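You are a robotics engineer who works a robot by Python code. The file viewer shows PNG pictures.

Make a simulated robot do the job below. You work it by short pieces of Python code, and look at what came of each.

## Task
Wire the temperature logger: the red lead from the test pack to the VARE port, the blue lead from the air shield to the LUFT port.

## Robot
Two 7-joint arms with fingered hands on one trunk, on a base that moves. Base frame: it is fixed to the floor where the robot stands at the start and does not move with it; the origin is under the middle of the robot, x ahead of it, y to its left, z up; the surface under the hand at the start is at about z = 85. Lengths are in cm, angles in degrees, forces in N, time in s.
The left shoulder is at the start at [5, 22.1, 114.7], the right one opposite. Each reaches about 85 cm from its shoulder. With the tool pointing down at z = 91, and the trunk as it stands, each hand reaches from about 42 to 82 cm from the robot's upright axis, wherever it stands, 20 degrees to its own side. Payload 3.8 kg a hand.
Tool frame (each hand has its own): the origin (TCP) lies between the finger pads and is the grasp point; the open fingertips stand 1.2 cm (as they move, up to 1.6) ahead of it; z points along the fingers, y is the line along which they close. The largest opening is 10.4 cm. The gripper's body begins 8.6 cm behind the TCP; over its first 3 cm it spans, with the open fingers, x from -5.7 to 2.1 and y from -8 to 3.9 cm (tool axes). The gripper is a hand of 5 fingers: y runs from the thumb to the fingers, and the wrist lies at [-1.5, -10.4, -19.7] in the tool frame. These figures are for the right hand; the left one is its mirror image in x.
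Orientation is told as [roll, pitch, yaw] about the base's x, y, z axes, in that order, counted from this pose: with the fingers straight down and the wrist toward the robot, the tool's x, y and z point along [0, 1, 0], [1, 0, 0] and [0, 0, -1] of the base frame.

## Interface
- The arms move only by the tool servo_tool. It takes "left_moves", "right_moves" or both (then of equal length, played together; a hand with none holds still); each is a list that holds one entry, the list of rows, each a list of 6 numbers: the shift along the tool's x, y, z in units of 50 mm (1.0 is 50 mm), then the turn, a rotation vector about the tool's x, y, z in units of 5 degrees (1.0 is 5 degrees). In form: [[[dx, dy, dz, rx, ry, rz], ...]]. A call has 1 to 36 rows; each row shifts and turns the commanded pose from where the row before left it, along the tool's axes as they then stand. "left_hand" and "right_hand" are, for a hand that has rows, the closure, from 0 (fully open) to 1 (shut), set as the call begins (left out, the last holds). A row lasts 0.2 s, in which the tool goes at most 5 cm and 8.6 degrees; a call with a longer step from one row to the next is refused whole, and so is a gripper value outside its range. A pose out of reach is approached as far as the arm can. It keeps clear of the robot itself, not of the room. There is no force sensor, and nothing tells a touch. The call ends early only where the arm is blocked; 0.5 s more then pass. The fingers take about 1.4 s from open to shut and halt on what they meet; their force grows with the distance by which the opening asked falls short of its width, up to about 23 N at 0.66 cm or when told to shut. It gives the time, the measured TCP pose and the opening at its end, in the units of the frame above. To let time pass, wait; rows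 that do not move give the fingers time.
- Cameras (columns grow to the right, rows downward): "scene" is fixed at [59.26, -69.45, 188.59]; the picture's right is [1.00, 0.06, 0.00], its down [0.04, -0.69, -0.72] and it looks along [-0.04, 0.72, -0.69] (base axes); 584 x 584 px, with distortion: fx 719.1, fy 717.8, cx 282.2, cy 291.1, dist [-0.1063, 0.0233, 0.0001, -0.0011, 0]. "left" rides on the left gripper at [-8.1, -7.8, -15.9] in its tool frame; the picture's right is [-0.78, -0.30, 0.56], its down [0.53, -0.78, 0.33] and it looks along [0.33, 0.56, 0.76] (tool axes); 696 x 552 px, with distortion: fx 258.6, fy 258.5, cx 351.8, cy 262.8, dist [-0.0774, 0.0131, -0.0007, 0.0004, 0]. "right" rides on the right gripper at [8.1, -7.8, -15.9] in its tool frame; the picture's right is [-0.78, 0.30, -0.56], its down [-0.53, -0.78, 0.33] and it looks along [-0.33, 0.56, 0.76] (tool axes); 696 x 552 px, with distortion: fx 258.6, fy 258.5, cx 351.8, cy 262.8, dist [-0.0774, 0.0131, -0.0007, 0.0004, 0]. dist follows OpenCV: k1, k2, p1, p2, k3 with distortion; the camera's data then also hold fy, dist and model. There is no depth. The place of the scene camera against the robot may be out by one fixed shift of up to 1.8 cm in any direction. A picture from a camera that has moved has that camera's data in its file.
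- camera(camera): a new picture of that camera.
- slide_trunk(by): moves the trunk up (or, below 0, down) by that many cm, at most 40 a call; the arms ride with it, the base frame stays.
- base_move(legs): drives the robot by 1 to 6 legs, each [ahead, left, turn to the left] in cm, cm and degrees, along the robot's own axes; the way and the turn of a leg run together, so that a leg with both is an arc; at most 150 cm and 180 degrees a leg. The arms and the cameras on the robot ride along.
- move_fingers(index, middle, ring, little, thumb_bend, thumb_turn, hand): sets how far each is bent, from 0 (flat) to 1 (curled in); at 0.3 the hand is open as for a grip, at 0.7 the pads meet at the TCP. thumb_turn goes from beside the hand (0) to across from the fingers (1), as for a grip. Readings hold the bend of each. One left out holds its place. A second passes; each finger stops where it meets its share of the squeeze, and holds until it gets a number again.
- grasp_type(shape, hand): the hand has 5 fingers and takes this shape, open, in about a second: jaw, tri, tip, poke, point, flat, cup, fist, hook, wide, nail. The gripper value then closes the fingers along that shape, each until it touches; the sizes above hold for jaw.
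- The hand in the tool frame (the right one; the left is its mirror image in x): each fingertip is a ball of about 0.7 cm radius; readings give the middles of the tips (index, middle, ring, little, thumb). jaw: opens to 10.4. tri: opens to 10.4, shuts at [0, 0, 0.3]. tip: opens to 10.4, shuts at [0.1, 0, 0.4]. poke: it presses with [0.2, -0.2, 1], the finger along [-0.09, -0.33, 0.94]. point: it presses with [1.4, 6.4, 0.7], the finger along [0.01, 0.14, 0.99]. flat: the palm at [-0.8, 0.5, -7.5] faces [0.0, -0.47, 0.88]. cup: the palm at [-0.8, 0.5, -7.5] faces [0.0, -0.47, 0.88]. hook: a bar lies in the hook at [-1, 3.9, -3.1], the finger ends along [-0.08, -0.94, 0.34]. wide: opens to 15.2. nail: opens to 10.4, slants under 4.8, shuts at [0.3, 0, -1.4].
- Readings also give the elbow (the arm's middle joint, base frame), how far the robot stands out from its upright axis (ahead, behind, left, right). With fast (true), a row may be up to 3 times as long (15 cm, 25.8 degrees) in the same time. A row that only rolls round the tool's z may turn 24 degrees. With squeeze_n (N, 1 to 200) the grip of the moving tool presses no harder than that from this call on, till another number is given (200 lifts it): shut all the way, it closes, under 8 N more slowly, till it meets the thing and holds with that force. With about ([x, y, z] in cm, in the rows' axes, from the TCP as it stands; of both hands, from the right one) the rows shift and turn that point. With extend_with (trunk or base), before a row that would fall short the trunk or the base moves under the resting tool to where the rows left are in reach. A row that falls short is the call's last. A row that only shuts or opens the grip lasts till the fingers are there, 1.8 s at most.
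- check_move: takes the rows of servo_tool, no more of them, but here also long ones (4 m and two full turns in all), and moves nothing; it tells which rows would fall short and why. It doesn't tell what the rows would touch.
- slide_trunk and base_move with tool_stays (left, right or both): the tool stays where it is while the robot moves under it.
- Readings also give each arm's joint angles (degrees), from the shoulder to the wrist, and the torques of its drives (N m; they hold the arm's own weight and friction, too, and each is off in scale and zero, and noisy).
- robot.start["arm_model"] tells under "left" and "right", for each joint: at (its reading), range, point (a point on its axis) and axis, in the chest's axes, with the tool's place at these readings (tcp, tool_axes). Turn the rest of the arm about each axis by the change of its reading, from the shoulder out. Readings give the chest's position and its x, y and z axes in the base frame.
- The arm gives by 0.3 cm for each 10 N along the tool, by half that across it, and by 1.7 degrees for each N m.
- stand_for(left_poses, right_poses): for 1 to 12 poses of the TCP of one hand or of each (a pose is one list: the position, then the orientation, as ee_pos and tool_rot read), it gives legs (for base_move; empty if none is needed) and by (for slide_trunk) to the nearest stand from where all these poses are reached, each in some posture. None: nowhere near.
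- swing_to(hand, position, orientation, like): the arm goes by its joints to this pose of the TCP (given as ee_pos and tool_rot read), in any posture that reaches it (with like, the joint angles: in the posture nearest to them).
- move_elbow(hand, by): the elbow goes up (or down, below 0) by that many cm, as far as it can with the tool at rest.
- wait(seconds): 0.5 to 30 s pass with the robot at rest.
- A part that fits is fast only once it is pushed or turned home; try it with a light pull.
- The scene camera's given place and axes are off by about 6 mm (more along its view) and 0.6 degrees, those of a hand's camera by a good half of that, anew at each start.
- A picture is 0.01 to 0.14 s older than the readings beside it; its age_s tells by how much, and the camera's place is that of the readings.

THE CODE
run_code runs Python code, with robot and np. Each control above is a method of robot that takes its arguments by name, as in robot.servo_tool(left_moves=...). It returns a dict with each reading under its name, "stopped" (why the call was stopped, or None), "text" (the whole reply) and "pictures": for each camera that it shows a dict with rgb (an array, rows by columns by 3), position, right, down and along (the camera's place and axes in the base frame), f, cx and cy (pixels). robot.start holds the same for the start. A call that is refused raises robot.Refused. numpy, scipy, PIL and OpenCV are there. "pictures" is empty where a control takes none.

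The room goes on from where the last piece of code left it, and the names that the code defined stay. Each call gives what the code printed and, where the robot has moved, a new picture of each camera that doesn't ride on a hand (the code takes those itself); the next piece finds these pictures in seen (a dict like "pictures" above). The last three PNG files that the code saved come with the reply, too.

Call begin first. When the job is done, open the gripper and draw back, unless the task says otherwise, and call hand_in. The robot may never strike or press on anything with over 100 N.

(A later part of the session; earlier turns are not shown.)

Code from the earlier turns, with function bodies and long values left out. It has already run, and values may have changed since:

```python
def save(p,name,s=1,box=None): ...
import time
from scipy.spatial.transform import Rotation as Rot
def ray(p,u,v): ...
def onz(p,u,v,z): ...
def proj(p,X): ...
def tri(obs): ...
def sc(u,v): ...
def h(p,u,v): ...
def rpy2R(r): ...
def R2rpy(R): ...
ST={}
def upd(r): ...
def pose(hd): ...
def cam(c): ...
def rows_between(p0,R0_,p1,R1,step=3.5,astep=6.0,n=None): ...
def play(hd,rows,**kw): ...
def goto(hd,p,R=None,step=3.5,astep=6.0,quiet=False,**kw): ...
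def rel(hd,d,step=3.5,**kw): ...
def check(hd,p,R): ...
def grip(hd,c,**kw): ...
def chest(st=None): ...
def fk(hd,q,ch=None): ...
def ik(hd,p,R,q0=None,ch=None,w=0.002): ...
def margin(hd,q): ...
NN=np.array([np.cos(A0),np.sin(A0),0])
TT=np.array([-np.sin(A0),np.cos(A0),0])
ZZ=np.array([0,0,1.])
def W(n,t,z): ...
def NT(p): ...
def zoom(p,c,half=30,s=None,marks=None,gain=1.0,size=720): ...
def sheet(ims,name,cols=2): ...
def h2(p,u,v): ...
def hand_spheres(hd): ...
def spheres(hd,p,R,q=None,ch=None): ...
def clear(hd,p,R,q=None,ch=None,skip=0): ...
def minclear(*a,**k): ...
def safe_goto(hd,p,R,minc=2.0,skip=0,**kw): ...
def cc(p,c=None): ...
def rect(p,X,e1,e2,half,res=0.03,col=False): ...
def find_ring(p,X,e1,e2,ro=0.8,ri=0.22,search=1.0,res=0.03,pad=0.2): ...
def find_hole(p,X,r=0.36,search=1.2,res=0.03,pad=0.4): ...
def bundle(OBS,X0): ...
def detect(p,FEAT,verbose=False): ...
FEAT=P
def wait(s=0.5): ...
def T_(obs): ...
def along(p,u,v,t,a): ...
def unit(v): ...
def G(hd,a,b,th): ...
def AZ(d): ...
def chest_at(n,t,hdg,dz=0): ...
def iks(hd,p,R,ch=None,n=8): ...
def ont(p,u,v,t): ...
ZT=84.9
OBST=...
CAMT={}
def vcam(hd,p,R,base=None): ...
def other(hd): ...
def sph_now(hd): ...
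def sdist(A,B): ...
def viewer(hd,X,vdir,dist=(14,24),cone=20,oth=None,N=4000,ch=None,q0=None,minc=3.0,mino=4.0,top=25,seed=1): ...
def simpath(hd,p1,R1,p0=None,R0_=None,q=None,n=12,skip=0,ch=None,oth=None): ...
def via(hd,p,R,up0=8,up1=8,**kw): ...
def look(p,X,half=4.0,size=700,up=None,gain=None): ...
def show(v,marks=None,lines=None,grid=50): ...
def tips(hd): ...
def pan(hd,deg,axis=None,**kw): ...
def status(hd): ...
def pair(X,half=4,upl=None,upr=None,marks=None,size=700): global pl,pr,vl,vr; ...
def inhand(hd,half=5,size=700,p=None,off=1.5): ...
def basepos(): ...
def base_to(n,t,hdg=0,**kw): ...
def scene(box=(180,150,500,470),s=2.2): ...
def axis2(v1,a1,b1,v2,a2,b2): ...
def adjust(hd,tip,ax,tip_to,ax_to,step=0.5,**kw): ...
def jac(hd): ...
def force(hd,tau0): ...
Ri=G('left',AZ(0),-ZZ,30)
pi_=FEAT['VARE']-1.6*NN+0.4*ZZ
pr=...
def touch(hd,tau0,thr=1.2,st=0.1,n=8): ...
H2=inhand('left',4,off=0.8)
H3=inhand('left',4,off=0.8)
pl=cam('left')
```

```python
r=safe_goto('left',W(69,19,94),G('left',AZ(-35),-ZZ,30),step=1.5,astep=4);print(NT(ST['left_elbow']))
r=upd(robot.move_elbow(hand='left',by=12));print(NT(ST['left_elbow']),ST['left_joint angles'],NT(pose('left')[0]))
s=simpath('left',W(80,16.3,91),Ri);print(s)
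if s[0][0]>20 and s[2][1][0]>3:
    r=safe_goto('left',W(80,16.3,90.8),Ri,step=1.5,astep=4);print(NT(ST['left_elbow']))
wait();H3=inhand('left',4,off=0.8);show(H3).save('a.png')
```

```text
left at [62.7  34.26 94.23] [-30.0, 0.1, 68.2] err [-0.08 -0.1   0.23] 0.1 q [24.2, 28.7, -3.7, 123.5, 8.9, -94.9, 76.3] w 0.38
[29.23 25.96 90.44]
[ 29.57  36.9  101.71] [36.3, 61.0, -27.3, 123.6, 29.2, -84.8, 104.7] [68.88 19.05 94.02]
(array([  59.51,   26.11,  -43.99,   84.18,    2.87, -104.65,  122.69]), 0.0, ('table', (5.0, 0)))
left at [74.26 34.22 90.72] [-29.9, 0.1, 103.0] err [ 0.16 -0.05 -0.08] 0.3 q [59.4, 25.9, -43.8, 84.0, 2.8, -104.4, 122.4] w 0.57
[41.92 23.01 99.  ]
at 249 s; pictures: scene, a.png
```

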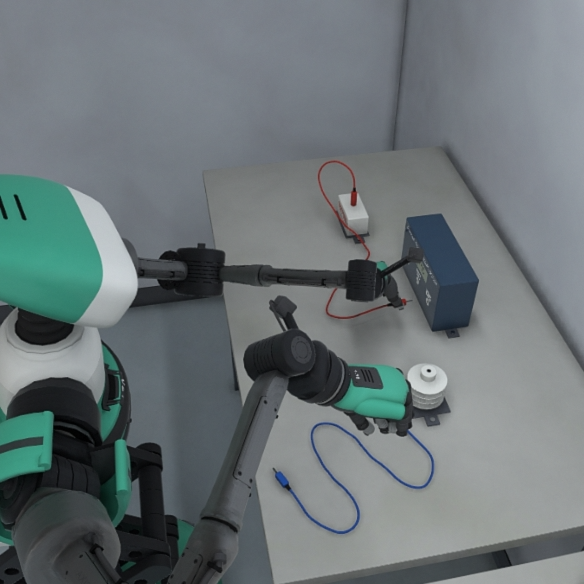

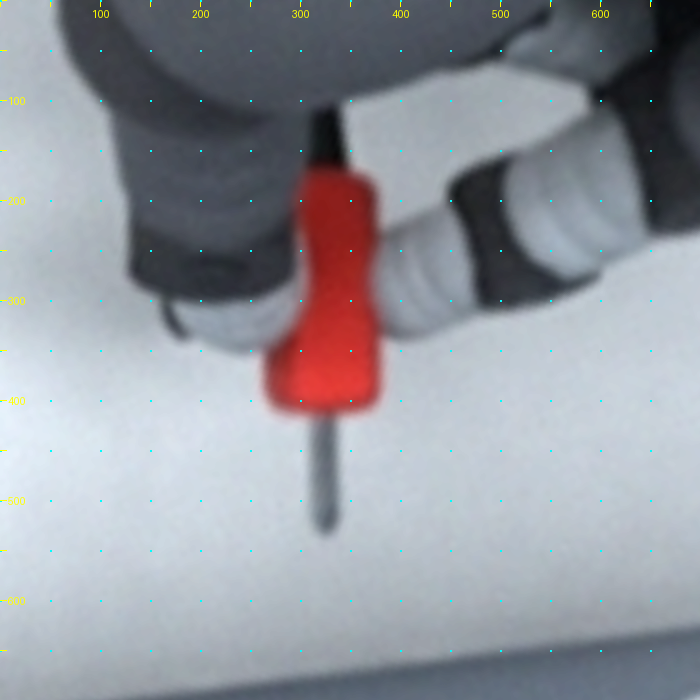

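```python
r=upd(robot.move_elbow(hand='left',by=7));print(NT(ST['left_elbow']),ST['left_joint angles'],NT(pose('left')[0]))
def los(c,X,oth,skip=2):
    P=c+(X-c)*np.linspace(0,0.9,25)[:,None];Pn=np.stack([P@NN,P@TT,P[:,2]],1)
    for k in('shield','logger','pack'):
        lo,hi=OBST[k]
        if np.any(np.all((Pn>np.array(lo)-0.3)&(Pn<np.array(hi)+0.3),axis=1)) and k!='logger': return False
    C,r=oth
    return (np.linalg.norm(P[:,None]-C[None,skip:],axis=2)-r[None,skip:]).min()>0.2
def viewer(hd,X,vdir,dist=(14,24),cone=20,oth=None,N=4000,ch=None,q0=None,minc=3.0,mino=4.0,top=25,seed=1,wa=0.06,wd=0.12,nmax=None):
    rg=np.random.default_rng(seed);c,M=CAMT[hd];vdir=unit(vdir);oth=oth or [sph_now(other(hd))]
    q0=np.array(q0 if q0 is not None else ST[hd+'_joint angles'],float);Rn=fk(hd,q0,ch)[1];cand=[]
    for i in range(N):
        d=unit(vdir+np.tan(np.radians(cone))*rg.uniform(-1,1,3)*0.8);D=rg.uniform(*dist)
        if nmax is not None and d@NN<nmax: continue
        u,v=rg.uniform(70,600),rg.uniform(60,480)
        if not(u<300 or v<170): continue
        if hd=='left': u=703-u
        r=M@unit([(u-351.8)/250,(v-262.8)/250,1])
        R=(Rot.from_rotvec(d*rg.uniform(-np.pi,np.pi))*Rot.align_vectors([d],[r])[0]).as_matrix()
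        p=X-D*d-R@c
        if minclear(hd,p,R)[1][0]<minc: continue
        S=spheres(hd,p,R)
        if min(sdist(S,o) for o in oth)<mino: continue
        if not los(X-D*d,X,oth[-1]): continue
        ang=np.degrees(Rot.from_matrix(Rn.T@R).magnitude())
        cand.append((D+wd*np.degrees(np.arccos(min(1,d@vdir)))+wa*ang,p,R,D,d,(round(u),round(v)),ang))
    cand.sort(key=lambda x:x[0]);out=[];print(len(cand),'cands')
    for s,p,R,D,d,uv,ang in cand[:top]:
        q,e=ik(hd,p,R,q0,ch)
        if e>0.15 or margin(hd,q).min()<8: continue
        S=spheres(hd,p,R,q,ch);mc=minclear(hd,p,R,q,ch);so=min(sdist(S,o) for o in oth)
        if mc[1][0]<minc or so<mino: continue
        out.append(dict(p=p,R=R,q=q));print(len(out)-1,'D %.1f'%D,'dir',NT(d),uv,'turn %.0f'%ang,NT(p),q.round(0),mc,'oth %.1f'%so)
        if len(out)>=6: break
    return out
qi,_=ik('left',pi_,Ri);print(qi.round(0),clear('left',pi_,Ri,qi))
vs=viewer('right',FEAT['VARE']-0.7*NN,W(0.4,0.88,-0.25),oth=[sph_now('left'),spheres('left',pi_,Ri,qi)],N=25000,dist=(16,34),minc=3,mino=3.5,top=60,cone=22,nmax=0.2,wd=0.25)
```

```text
[ 43.44  26.55 105.42] [75.4, 35.0, -69.0, 84.0, 24.2, -101.2, 137.7] [80.03 16.24 90.74]
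[ 78.  27. -70.  67.  23. -94. 134.] {'table': (3.9, 0), 'table2': (38.9, 13), 'logger': (0.4, 0), 'pack': (22.4, 4), 'shield': (9.3, 13), 'wall': (27.4, 14), 'sign': (36.8, 13), 'stuff': (60.4, 13), 'redloop': (25.1, 4)}
6 cands
at 251 s; pictures: scene
```

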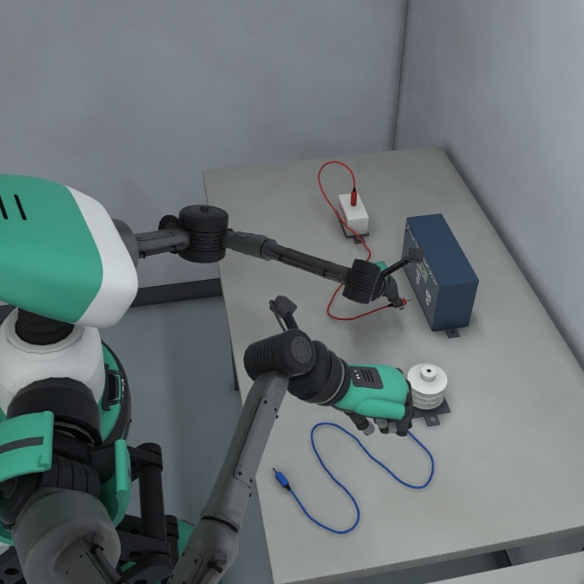

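```python
t0=time.time()
vs=viewer('right',FEAT['VARE']-0.7*NN,W(0.4,0.88,-0.28),oth=[sph_now('left'),spheres('left',pi_,Ri,qi)],N=60000,dist=(24,44),minc=3,mino=3.0,top=120,cone=20,nmax=0.18,wd=0.2,wa=0.03)
print(time.time()-t0)
```

```text
331 cands
0 D 32.7 dir [ 0.24  0.95 -0.21] (176, 119) turn 95 [ 93.3   -4.64 100.68] [  93.    0. -121.   19. -133.  -44. -160.] ('shield', (5.4, 14)) oth 8.6
1 D 35.9 dir [ 0.33  0.92 -0.22] (89, 366) turn 120 [ 81.93  -2.86 107.13] [  90.    1. -116.   16. -130.  -83. -155.] ('sign', (6.1, 13)) oth 4.6
2 D 33.5 dir [ 0.57  0.82 -0.08] (114, 238) turn 173 [64.1   7.13 96.11] [ 78.  30. -92.  98. -31.  12. -46.] ('table', (4.3, 14)) oth 3.3
3 D 33.7 dir [ 0.59  0.8  -0.12] (122, 315) turn 176 [64.54  8.04 94.82] [  97.   24. -108.   97.  -24.   10.  -26.] ('table', (4.8, 4)) oth 3.6
4 D 36.3 dir [ 0.24  0.93 -0.28] (73, 80) turn 138 [63.94 -3.84 99.3 ] [ 84.  35. -89.  79. -23.  63. -84.] ('table', (7.1, 9)) oth 6.1
5 D 35.5 dir [ 0.18  0.95 -0.26] (181, 208) turn 142 [70.29 -0.98 96.82] [ 85.  30. -89.  75. -33.  50. -68.] ('shield', (3.8, 9)) oth 4.3
15.550937414169312
at 251 s; pictures: none, as the robot has not moved
```

```python
v=vs[4]
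print(simpath('right',v['p']+W(0,-8,8),v['R']))
r=safe_goto('right',v['p']+W(0,-8,8),v['R'],minc=3)
if r: r=safe_goto('right',v['p'],v['R'],minc=3)
wait()
ims=pair(FEAT['VARE']-3.2*NN,5,upl=TT)
sheet(ims,'a.png')
for p in(pl,pr): detect(p,FEAT,True)
```

```text
(array([ 99.69,  46.43, -98.44,  84.68, -12.58,  70.43, -83.52]), 0.0, ('sign', (4.5, 13)))
right at [ 65.     2.97 107.42] [-156.7, 67.3, 142.8] err [ 0.05 -0.22  0.12] 0.3 q [100.7, 46.6, -99.0, 85.0, -12.3, 70.6, -83.1] w 2.08
right at [63.04 11.01 99.25] [-157.9, 67.1, 141.9] err [-0.06  0.04 -0.05] 0.4 q [89.6, 33.8, -98.7, 78.3, -14.3, 61.9, -89.7] w 2.08
   DOR 0.8 [-0.25 -0.19]
   LUFT 0.86 [-0.37 -0.13]
   VARE 0.91 [-0.28 -0.28]
   pack 0.57 [ 0.06 -0.36]
   DOR 0.05 [-0.7 -0.7]
   LUFT 0.26 [0.53 0.38]
   VARE 0.33 [0.59 0.65]
   pack 0.5 [-0.15  0.42]
   shield 0.98 [ 0.03 -0.42]
at 259 s; pictures: scene, a.png
```

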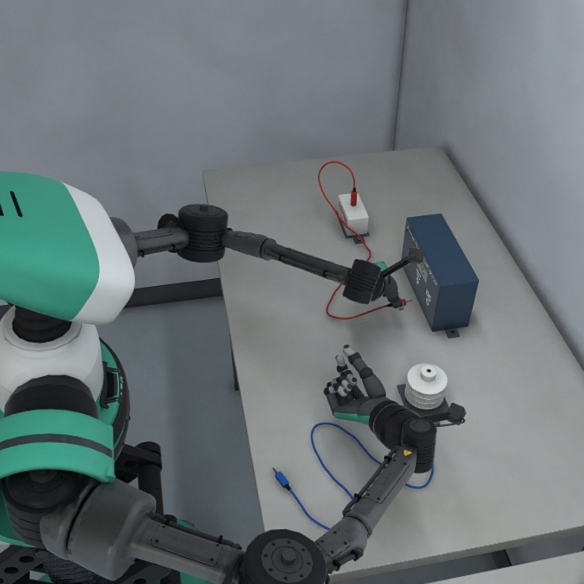

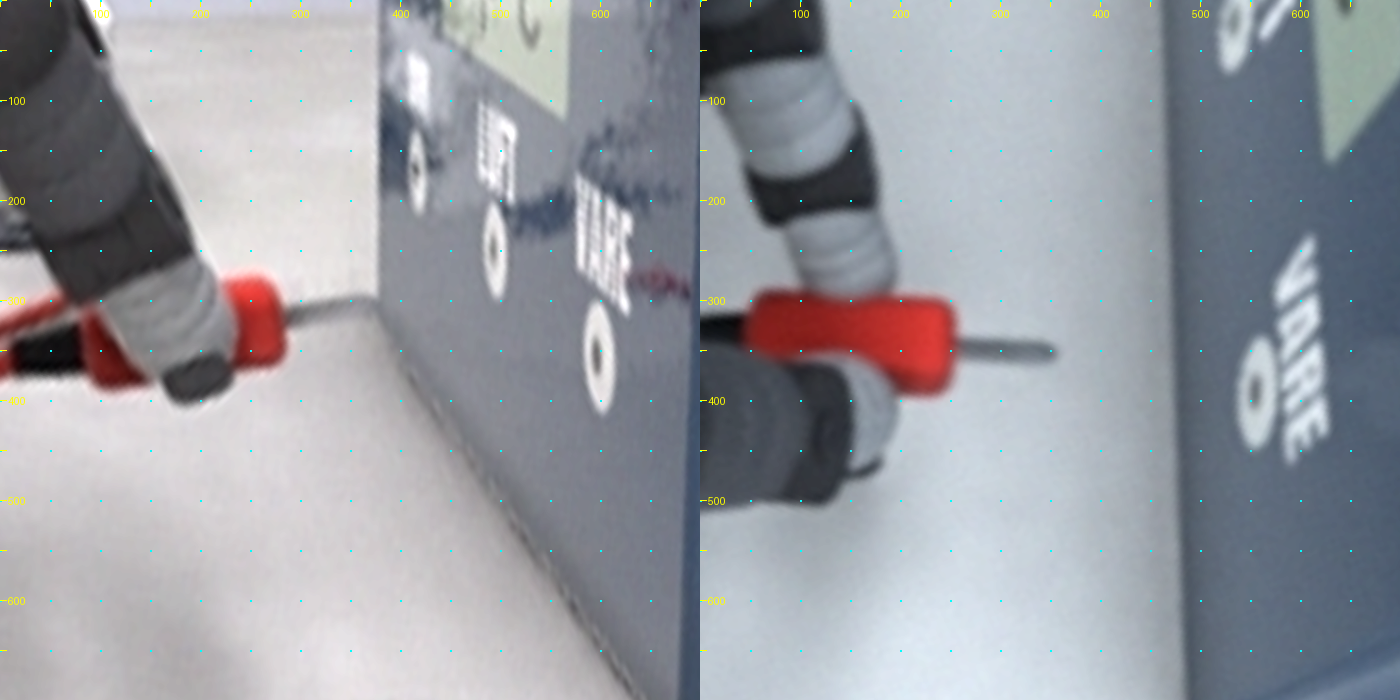

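```python
port,e=tri([(vr,599,357),(vl,556,392)]);tip,e2=tri([(vr,375,302),(vl,355,352)])
ax=axis2(vr,(365,304),(50,354),vl,(345,352),(25,333))
print(NT(port),e,NT(tip-port),e2,NT(ax),NT(tip-pose('left')[0]))
NL=unit(np.cross(FEAT['DOR']-FEAT['VARE'],ZZ));print(NT(NL))
adjust('left',tip,ax,port-0.8*NN,NN);wait();status('left')
sheet(pair(port-2.2*NN,3.5,upl=TT),'a.png')
```

```text
[86.63 15.96 89.24] [0.21, 0.21] [-3.3  -0.05  1.03] [0.19, 0.19] [ 0.99 -0.03  0.12] [ 3.26 -0.36 -0.33]
[ 1.  0. -0.]
[82.53 16.34 90.06] [-23.2, -0.5, 104.7] w 0.68 [-0.13, 0.81, 0.35] [-0.06, -1.38, 0.32] [13.24, 1.5, 6.79, 2.26, -0.55, -0.02, -0.03]
at 261 s; pictures: scene, a.png
```

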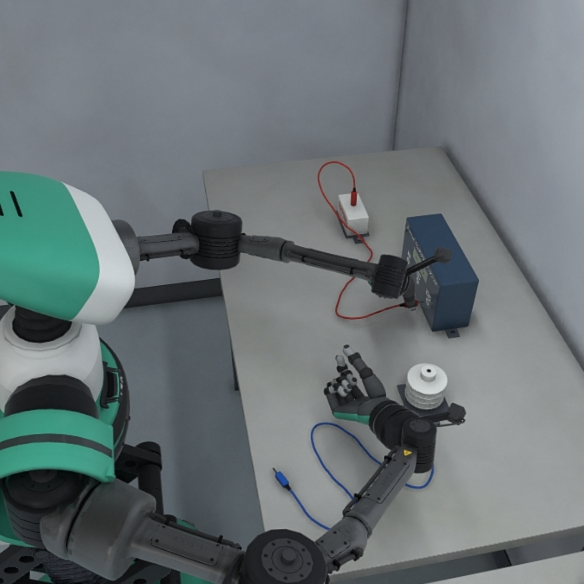

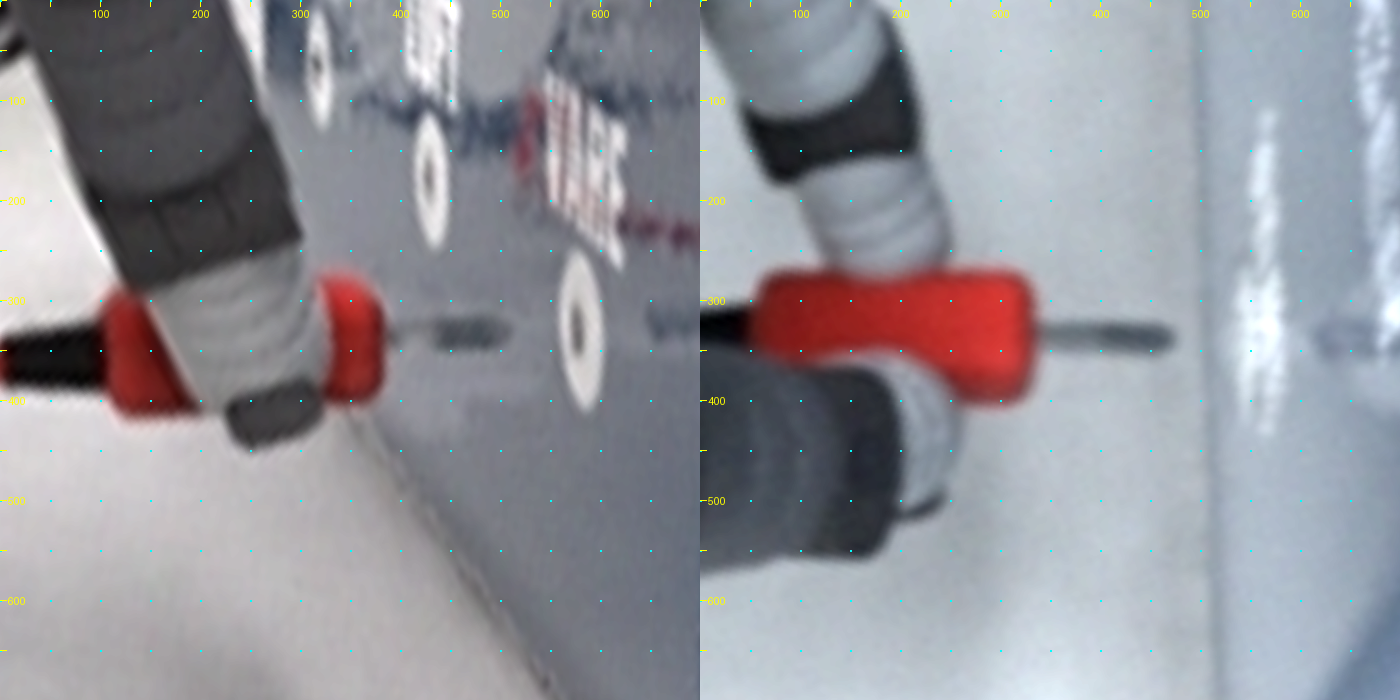

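```python
rel('left',-3.0*NN,step=0.6);rel('left',0.6*NN,step=0.3);wait();status('left')
sheet(pair(port-2.8*NN,4,upl=TT),'a.png')
```

```text
[80.24 16.2  90.05] [-23.2, -0.5, 104.7] w 0.68 [-0.13, 0.81, 0.35] [-0.06, -1.31, 0.28] [13.06, 1.7, 7.33, 2.3, -0.49, -0.08, -0.02]
at 264 s; pictures: scene, a.png
```

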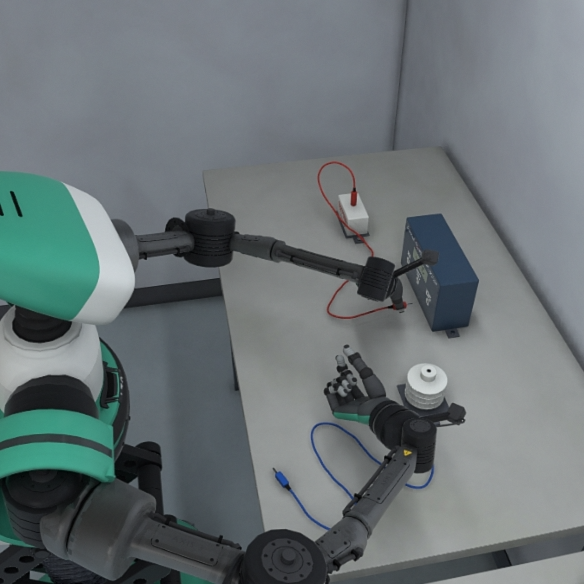

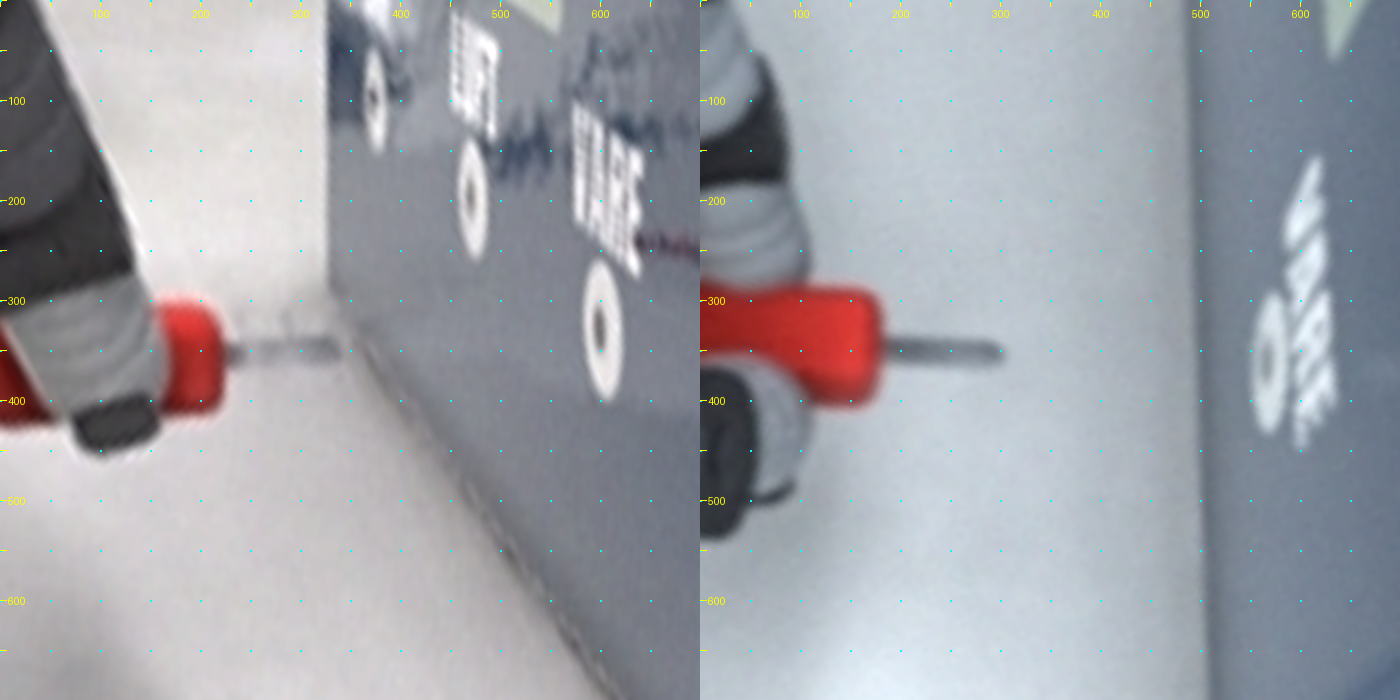

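```python
port,e=tri([(vr,602,331),(vl,569,362)]);tip,e2=tri([(vr,342,349),(vl,304,353)])
print(NT(port),e,NT(tip-port),e2,NT(tip-pose('left')[0]))
PLa=pl
d=port-tip;d-=NN*(d@NN)
rel('left',d+1.0*NN,step=0.3);wait();status('left')
ims=pair(port-1.5*NN,2.5,upl=TT)
PLb=pl
sheet(ims,'a.png')
```

```text
[86.58 15.87 89.3 ] [0.21, 0.21] [-3.08 -0.05  0.01] [0.21, 0.21] [ 3.26 -0.37 -0.74]
[81.21 16.21 90.06] [-23.2, -0.5, 104.7] w 0.68 [-0.13, 0.81, 0.35] [-0.06, -1.31, 0.28] [13.26, 1.97, 6.81, 2.08, -0.5, -0.07, -0.01]
at 266 s; pictures: scene, a.png
```

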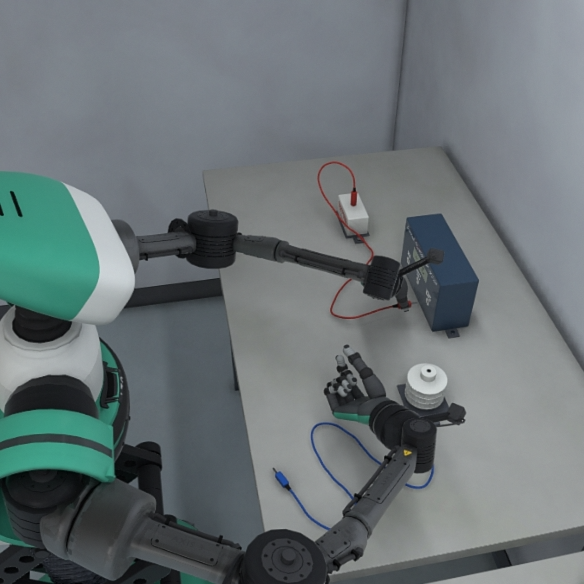

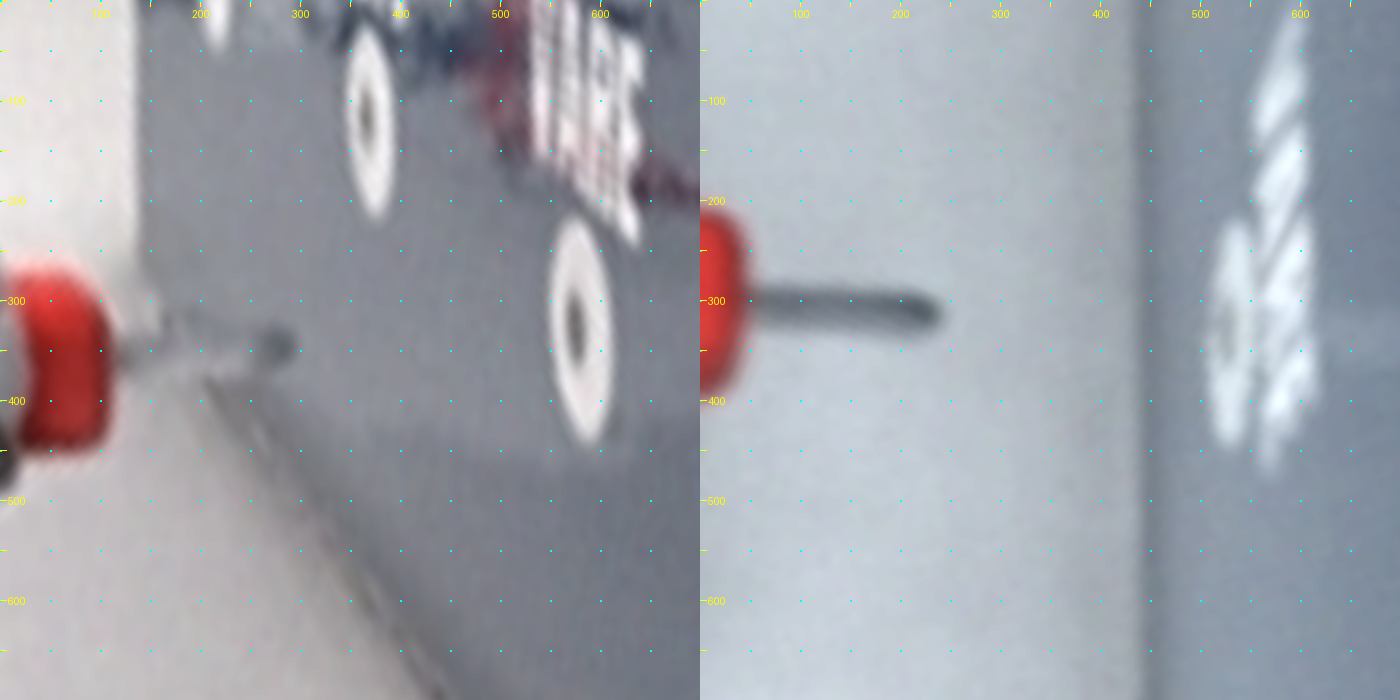

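```python
port,e=tri([(vr,580,331),(vl,532,334)]);tip,e2=tri([(vr,297,346),(vl,243,314)])
print(NT(port),e,NT(tip-port),e2,NT(tip-pose('left')[0]))
ax=axis2(vr,(280,347),(60,362),vl,(230,313),(50,304));print(NT(ax))
d=port-tip;dn=d@NN;d-=NN*dn
rel('left',d+(dn-0.25)*NN,step=0.25);wait();status('left')
tau0=np.array(ST['left_joint torques'])
sheet(pair(port-1.0*NN,2.5,upl=TT),'a.png')
```

```text
[86.62 16.03 89.26] [0.21, 0.21] [-2.11  0.02  0.05] [0.21, 0.21] [ 3.31 -0.17 -0.75]
[ 1.  0. -0.]
[83.02 16.2  89.92] [-23.2, -0.5, 104.7] w 0.68 [-0.13, 0.81, 0.35] [-0.21, -1.32, 0.26] [13.83, 1.28, 6.67, 2.2, -0.51, -0.02, -0.02]
at 269 s; pictures: scene, a.png
```

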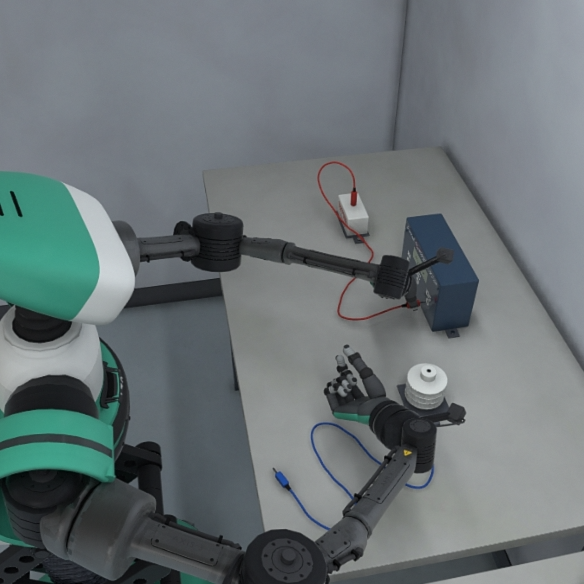

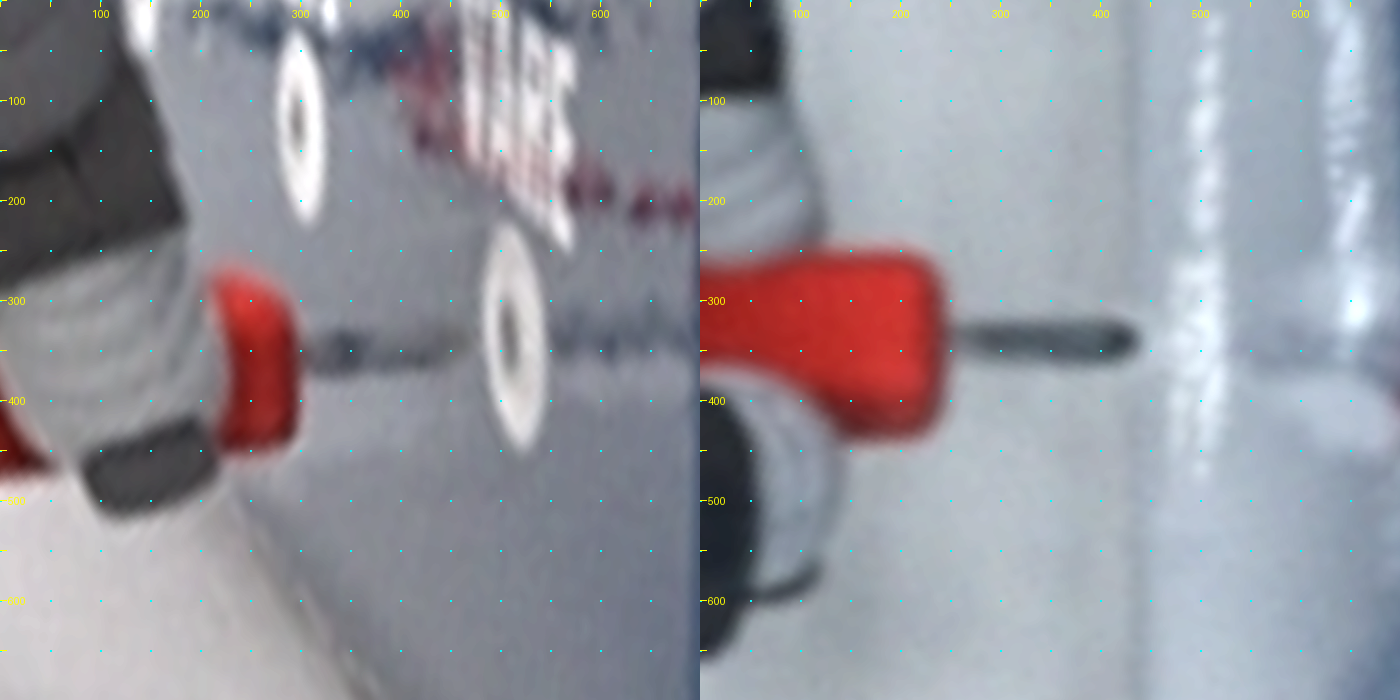

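```python
rel('left',W(0.15,-0.05,0.04),step=0.1);wait();print(force('left',tau0),NT(pose('left')[0]))
for i in range(4):
    rel('left',0.18*NN,step=0.1);wait();F=force('left',tau0);print(F,NT(pose('left')[0]))
    if F[0]<-3: break
sheet(pair(port-1.0*NN,2.5,upl=TT),'a.png')
```

```text
[-0.25 -0.22  0.13] [83.22 16.19 89.94]
[-0.18 -0.27  0.35] [83.35 16.15 90.04]
[ 0.06 -0.06  0.  ] [83.37 16.15 89.98]
[-1.17  0.17  0.12] [83.64 16.11 90.05]
[-1.81  0.71 -0.2 ] [83.78 16.22 90.04]
at 275 s; pictures: scene, a.png
```

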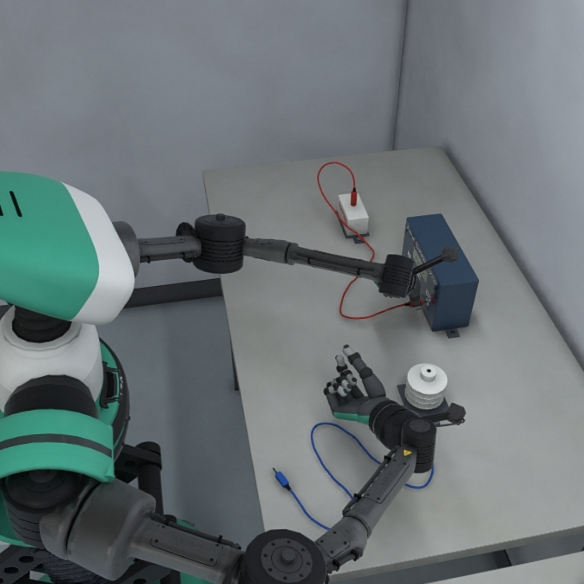

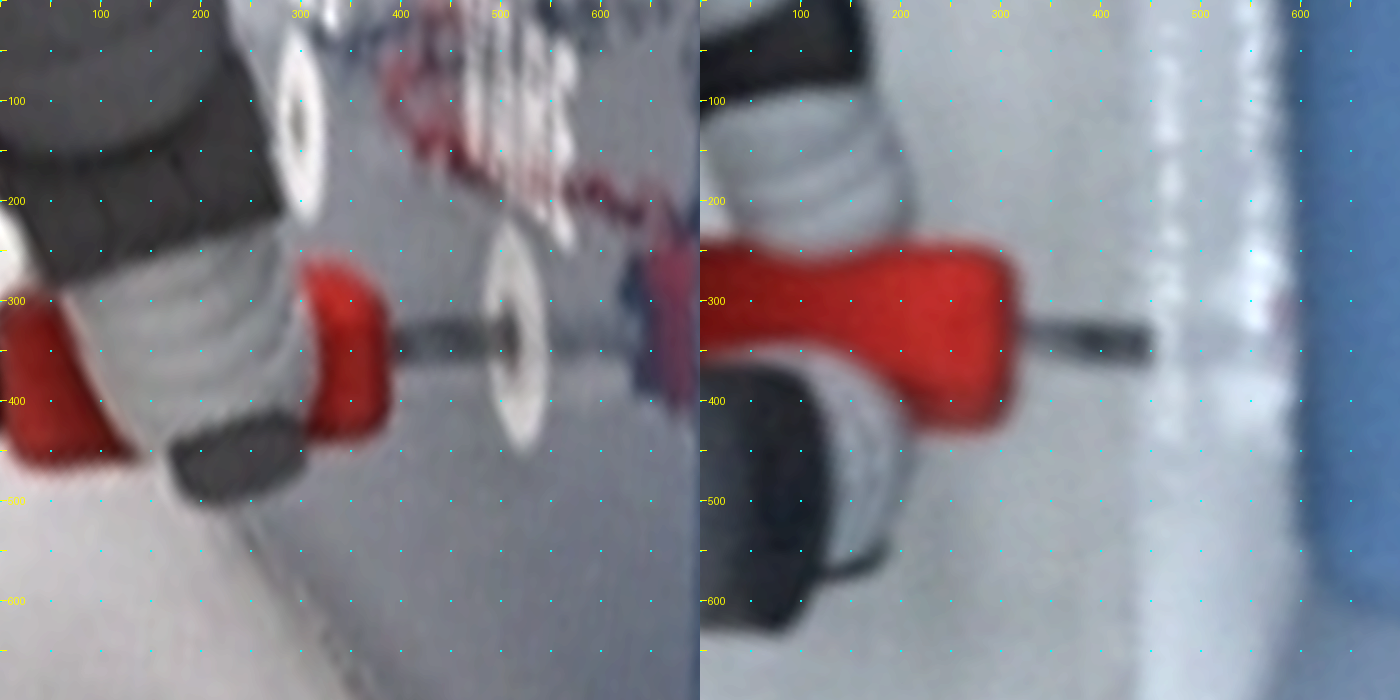

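```python
for i in range(9):
    rel('left',0.18*NN,step=0.1);wait();F=force('left',tau0);print(F,NT(pose('left')[0]))
    if F[0]<-11: break
sheet(pair(port-1.0*NN,2.5,upl=TT),'a.png')
```

```text
[-2.1   0.68  0.33] [83.94 16.22 90.03]
[-3.94  0.14  0.62] [84.15 16.25 89.98]
[-5.06  0.42 -0.01] [84.37 16.31 90.06]
[-7.    0.7   0.55] [84.44 16.16 90.12]
[-9.06 -0.44  1.62] [84.43 16.12 90.05]
[-6.2  -0.49  0.75] [84.71 16.12 90.04]
[-7.84 -0.89  1.04] [84.87 16.2  90.02]
[-11.35  -0.43   0.89] [84.93 16.21 90.  ]
at 285 s; pictures: scene, a.png
```

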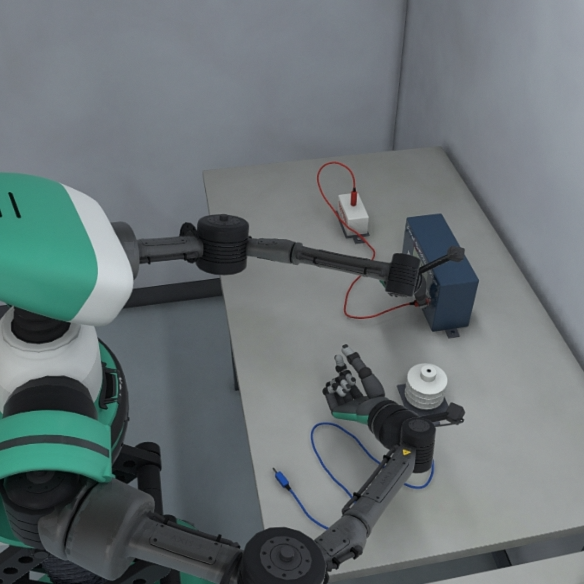

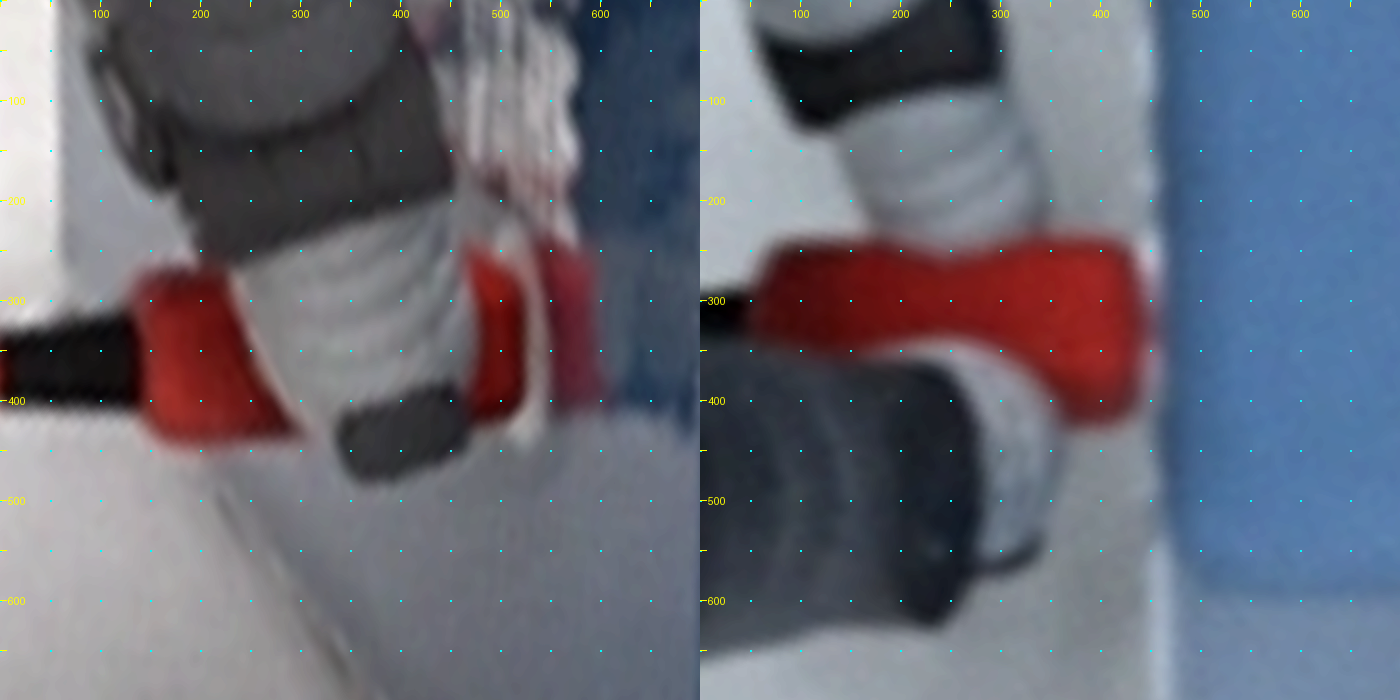

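```python
rel('left',0.12*NN,step=0.1);wait();F=force('left',tau0);print(F,NT(pose('left')[0]))
ims=pair(port-1.0*NN,2.5,upl=TT,size=500)[:1]
for i in range(14):
    rel('left',-0.1*NN,step=0.1);wait();F=force('left',tau0);print(F,NT(pose('left')[0]))
    if F[0]>2.0: break
ims+=pair(port-1.0*NN,2.5,upl=TT,size=500)[:1]
for i in range(8):
    rel('left',0.1*NN,step=0.1);wait();F=force('left',tau0);print(F,NT(pose('left')[0]))
    if F[0]<-5.0: break
ims+=pair(port-1.0*NN,2.5,upl=TT,size=500)[:1]
sheet(ims,'a.png',3)
```

```text
[-13.11  -1.17   0.84] [84.96 16.15 90.05]
[-10.11  -1.7    0.78] [84.91 16.16 90.04]
[-7.   -0.82 -0.29] [84.88 16.36 90.12]
[-6.42 -0.99  1.06] [84.86 16.35 90.09]
[-4.27 -0.44  0.54] [84.86 16.16 89.95]
[-3.25 -0.44  1.12] [84.86 16.15 89.95]
[-1.36 -0.25  1.85] [84.82 16.14 89.92]
[ 0.64 -0.71  2.28] [84.64 16.08 90.  ]
[ 1.76 -0.54  1.91] [84.63 16.07 90.  ]
[ 3.37 -0.13  1.34] [84.6  16.07 89.99]
[2.89 0.09 1.07] [84.61 16.11 89.96]
[ 1.5  -0.47  2.62] [84.63 16.11 89.98]
[ 0.63 -0.02  1.07] [84.66 16.13 89.99]
[-0.9   0.76  1.22] [85.06 16.25 90.13]
[-2.27  0.39  2.03] [85.07 16.25 90.12]
[-3.59  0.85  0.7 ] [85.11 16.25 90.14]
[-5.27 -0.25  2.15] [85.11 16.27 90.12]
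at 304 s; pictures: scene, a.png
```

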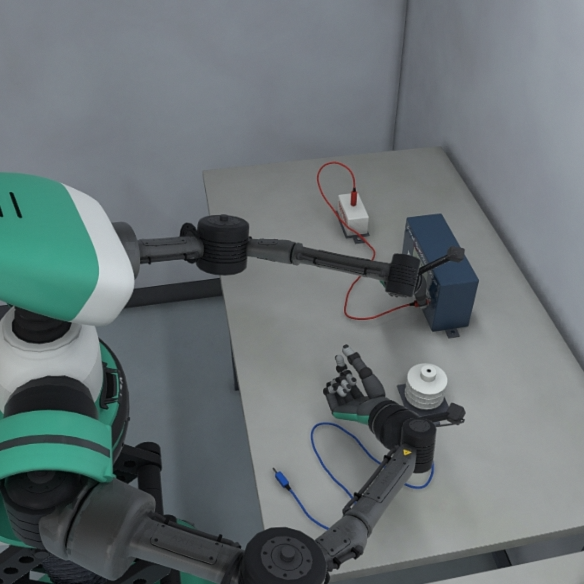

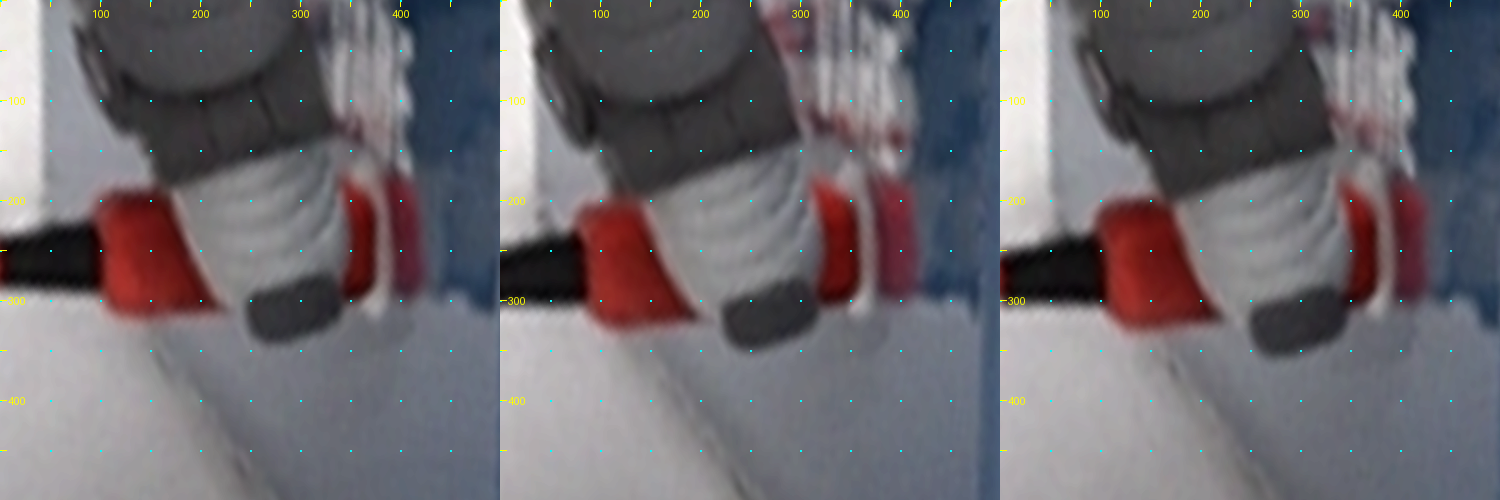

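```python
rel('left',-0.25*NN,step=0.1);wait();print(force('left',tau0))
grip('left',0.7);wait();status('left')
ims=pair(port-1.5*NN,3.5,upl=TT,size=600)
rel('left',W(-1.0,0,2.5),step=0.5)
rel('left',W(-4,0,4),step=1.0);wait()
ims+=pair(port-1.5*NN,3.5,upl=TT,size=600)
sheet(ims,'a.png')
```

```text
[-1.91  0.18  0.82]
[84.99 16.22 89.86] [-23.2, -0.5, 104.6] w 3.03 [0.0, 2.24, 0.36] [-0.02, -2.44, 0.27] [14.24, 1.01, 5.92, 2.27, -0.53, -0.04, -0.02]
at 311 s; pictures: scene, a.png
```

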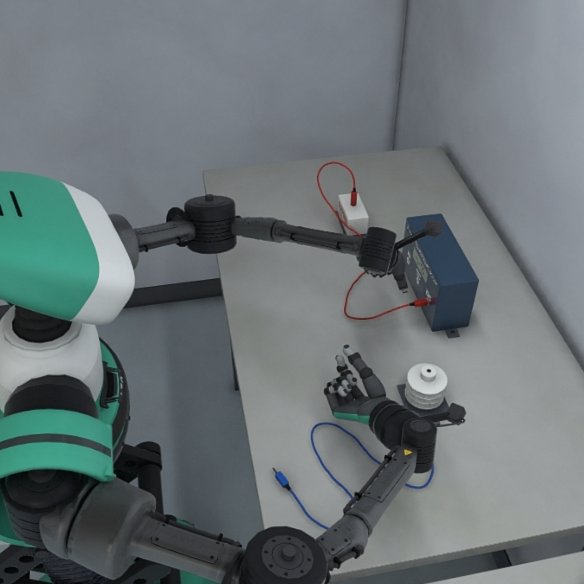

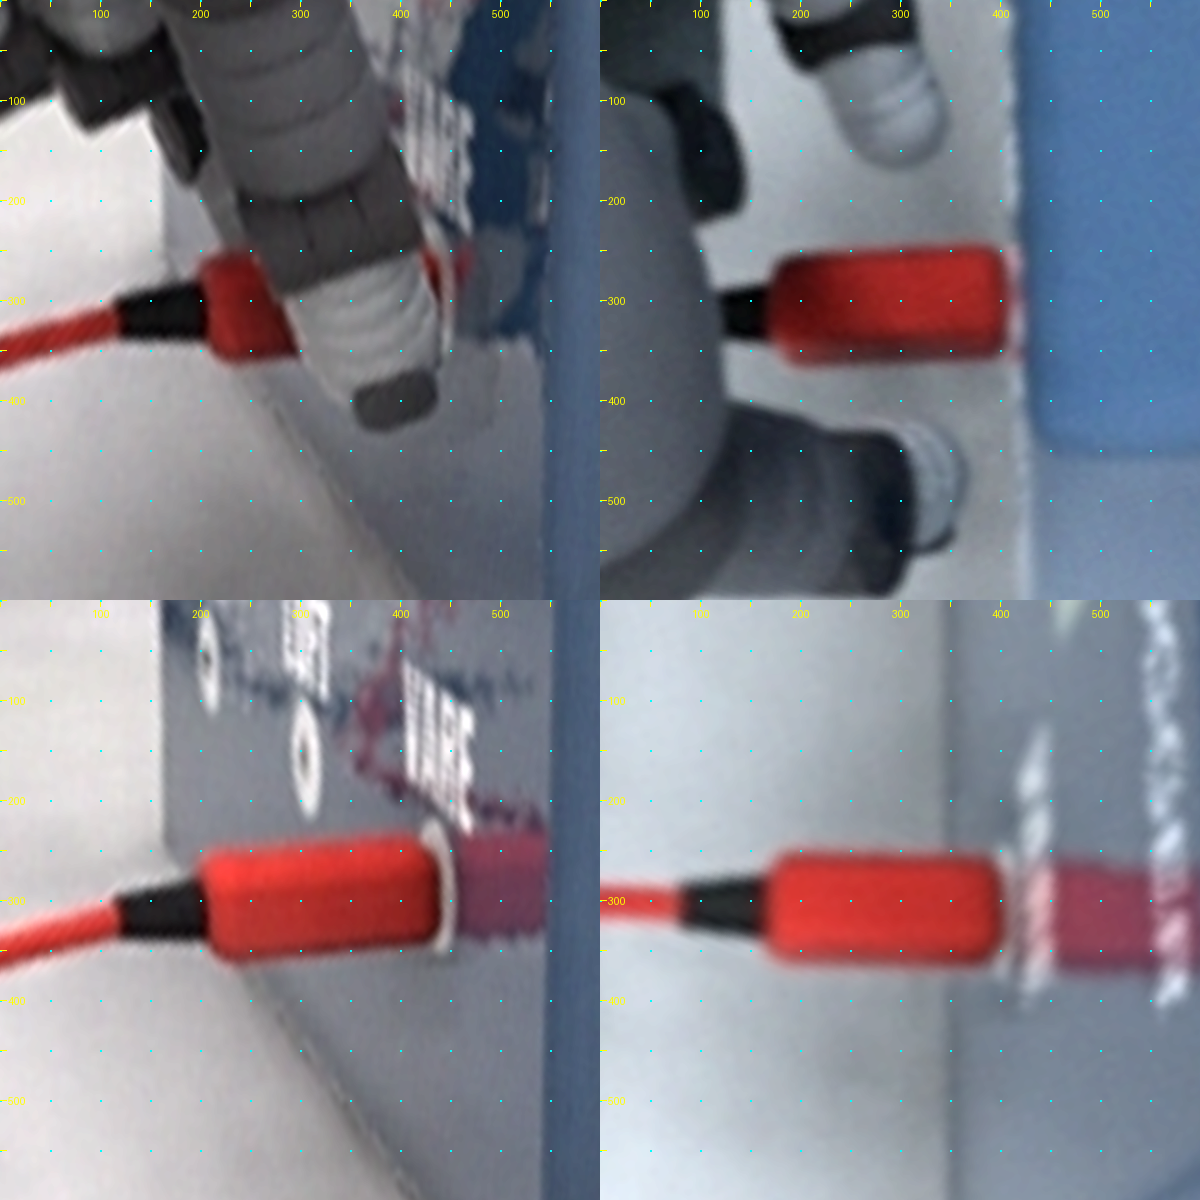

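```python
OBST['redjack']=([72,14.5,ZT],[87,18,90.3]);OBST['redcable']=([60,14,ZT],[80,47,86])
rel('left',W(-3,2,8),step=2)
safe_goto('left',W(62,30,110),rpy2R([0,-10,13.3+10]))
p,R=pose('right');safe_goto('right',p+W(-2,-6,12),R)
Rb=G('right',AZ(97),-ZZ,30);pb=W(72.6,-8,86.3)
qb,e=ik('right',pb,Rb,[60,40,-40,90,56,-80,40]);print(qb.round(0),e)
for phi in(-20,0,20,40):
    Rs=G('right',-ZZ,AZ(phi),30)
    print(phi,simpath('right',W(79.5,-4.3,99),Rs,pb+W(-6,0,12),Rb,qb))
```

```text
left at [ 53.25  43.49 109.97] [-0.4, -10.2, 23.6] err [-0.19  0.03 -0.03] 0.5 q [90.5, 95.1, -59.6, 121.1, 74.6, -70.9, 38.3] w 3.03
right at [ 62.41   4.73 111.37] [-157.6, 67.2, 141.7] err [-0.1  -0.05 -0.02] 0.1 q [103.5, 47.5, -98.1, 91.2, -11.7, 66.2, -78.9] w 2.08
[ 50.  24. -47.  94.  41. -60.  50.] 0.0006585798053247719
-20 (array([ 82.67,  18.53, -79.38,  92.21,  18.2 , -57.85,  -4.92]), 0.0, ('table2', (3.2, 16)))
0 (array([ 80.33,  26.85, -75.41,  93.48,  38.73, -37.99, -31.63]), 0.0, ('table2', (3.1, 16)))
20 (array([ 73.72,  27.19, -63.61,  85.51,  81.85, -36.69, -86.9 ]), 0.0, ('table2', (2.9, 16)))
40 (array([  68.89,   17.05,  -45.99,   68.  ,   99.43,  -61.26, -123.84]), 0.0, ('table2', (2.8, 16)))
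at 319 s; pictures: scene
```

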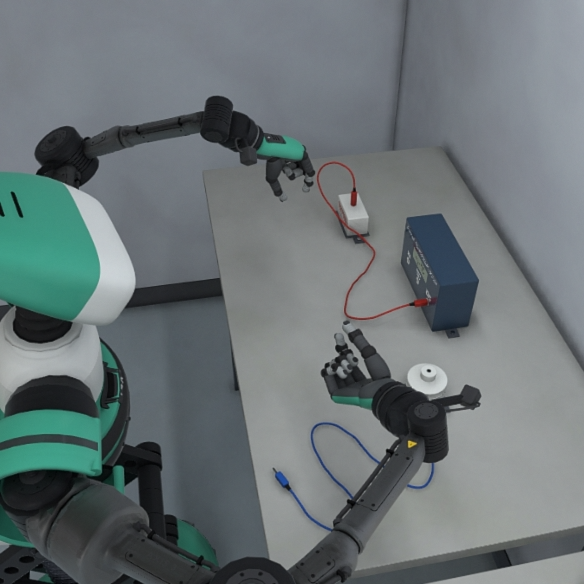

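```python
p,R=pose('right');safe_goto('right',W(60,-12,120),R)
pt=W(62,-14,116);Rt=G('right',AZ(97),-ZZ,30)
q,e=ik('right',pt,Rt,[80,40,-70,100,60,-70,60]);print(q.round(0),e,clear('right',pt,Rt,q))
q0=np.array(ST['right_joint angles'])
for f in np.linspace(0,1,7):
    qq=q0+(q-q0)*f;t_,T__,_=fk('right',qq);print(NT(t_),minclear('right',t_,T__,qq),round(sdist(spheres('right',t_,T__,qq),sph_now('left')),1))
r=upd(robot.swing_to(hand='right',position=pt.tolist(),orientation=R2rpy(Rt).tolist(),like=q.tolist()))
print(NT(pose('right')[0]),ST['right_joint angles'],NT(ST['right_elbow']))
```

```text
right at [ 61.12   2.07 119.93] [-157.5, 67.3, 142.0] err [-0.03 -0.05 -0.07] 0.2 q [112.6, 52.0, -95.6, 94.3, -9.5, 69.9, -69.6] w 2.08
[ 93.  47. -52. 116.  80. -81.  71.] 0.0003670020948542515 {'table': (28.1, 21), 'table2': (18.5, 16), 'logger': (37.9, 0), 'pack': (63.3, 0), 'shield': (25.4, 0), 'wall': (46.2, 4), 'sign': (21.1, 10), 'stuff': (6.9, 16), 'redloop': (61.6, 0), 'redjack': (38.0, 0), 'redcable': (39.8, 0)}
[ 60.06 -11.9  119.93] ('sign', (10.7, 14)) 28.9
[ 66.26  -8.96 128.05] ('stuff', (10.1, 16)) 26.6
[ 71.97  -9.76 131.91] ('stuff', (9.5, 16)) 27.9
[ 75.24 -11.39 130.62] ('stuff', (8.8, 16)) 30.8
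[ 74.55 -12.23 125.95] ('stuff', (8.2, 16)) 31.5
[ 69.76 -12.61 120.47] ('stuff', (7.5, 16)) 30.9
[ 62. -14. 116.] ('stuff', (6.9, 16)) 31.6
[ 62.05 -13.95 116.  ] [106.3, 51.2, -66.6, 115.9, 86.7, -72.8, 71.9] [ 39.95 -53.28 118.23]
at 324 s; pictures: scene
```

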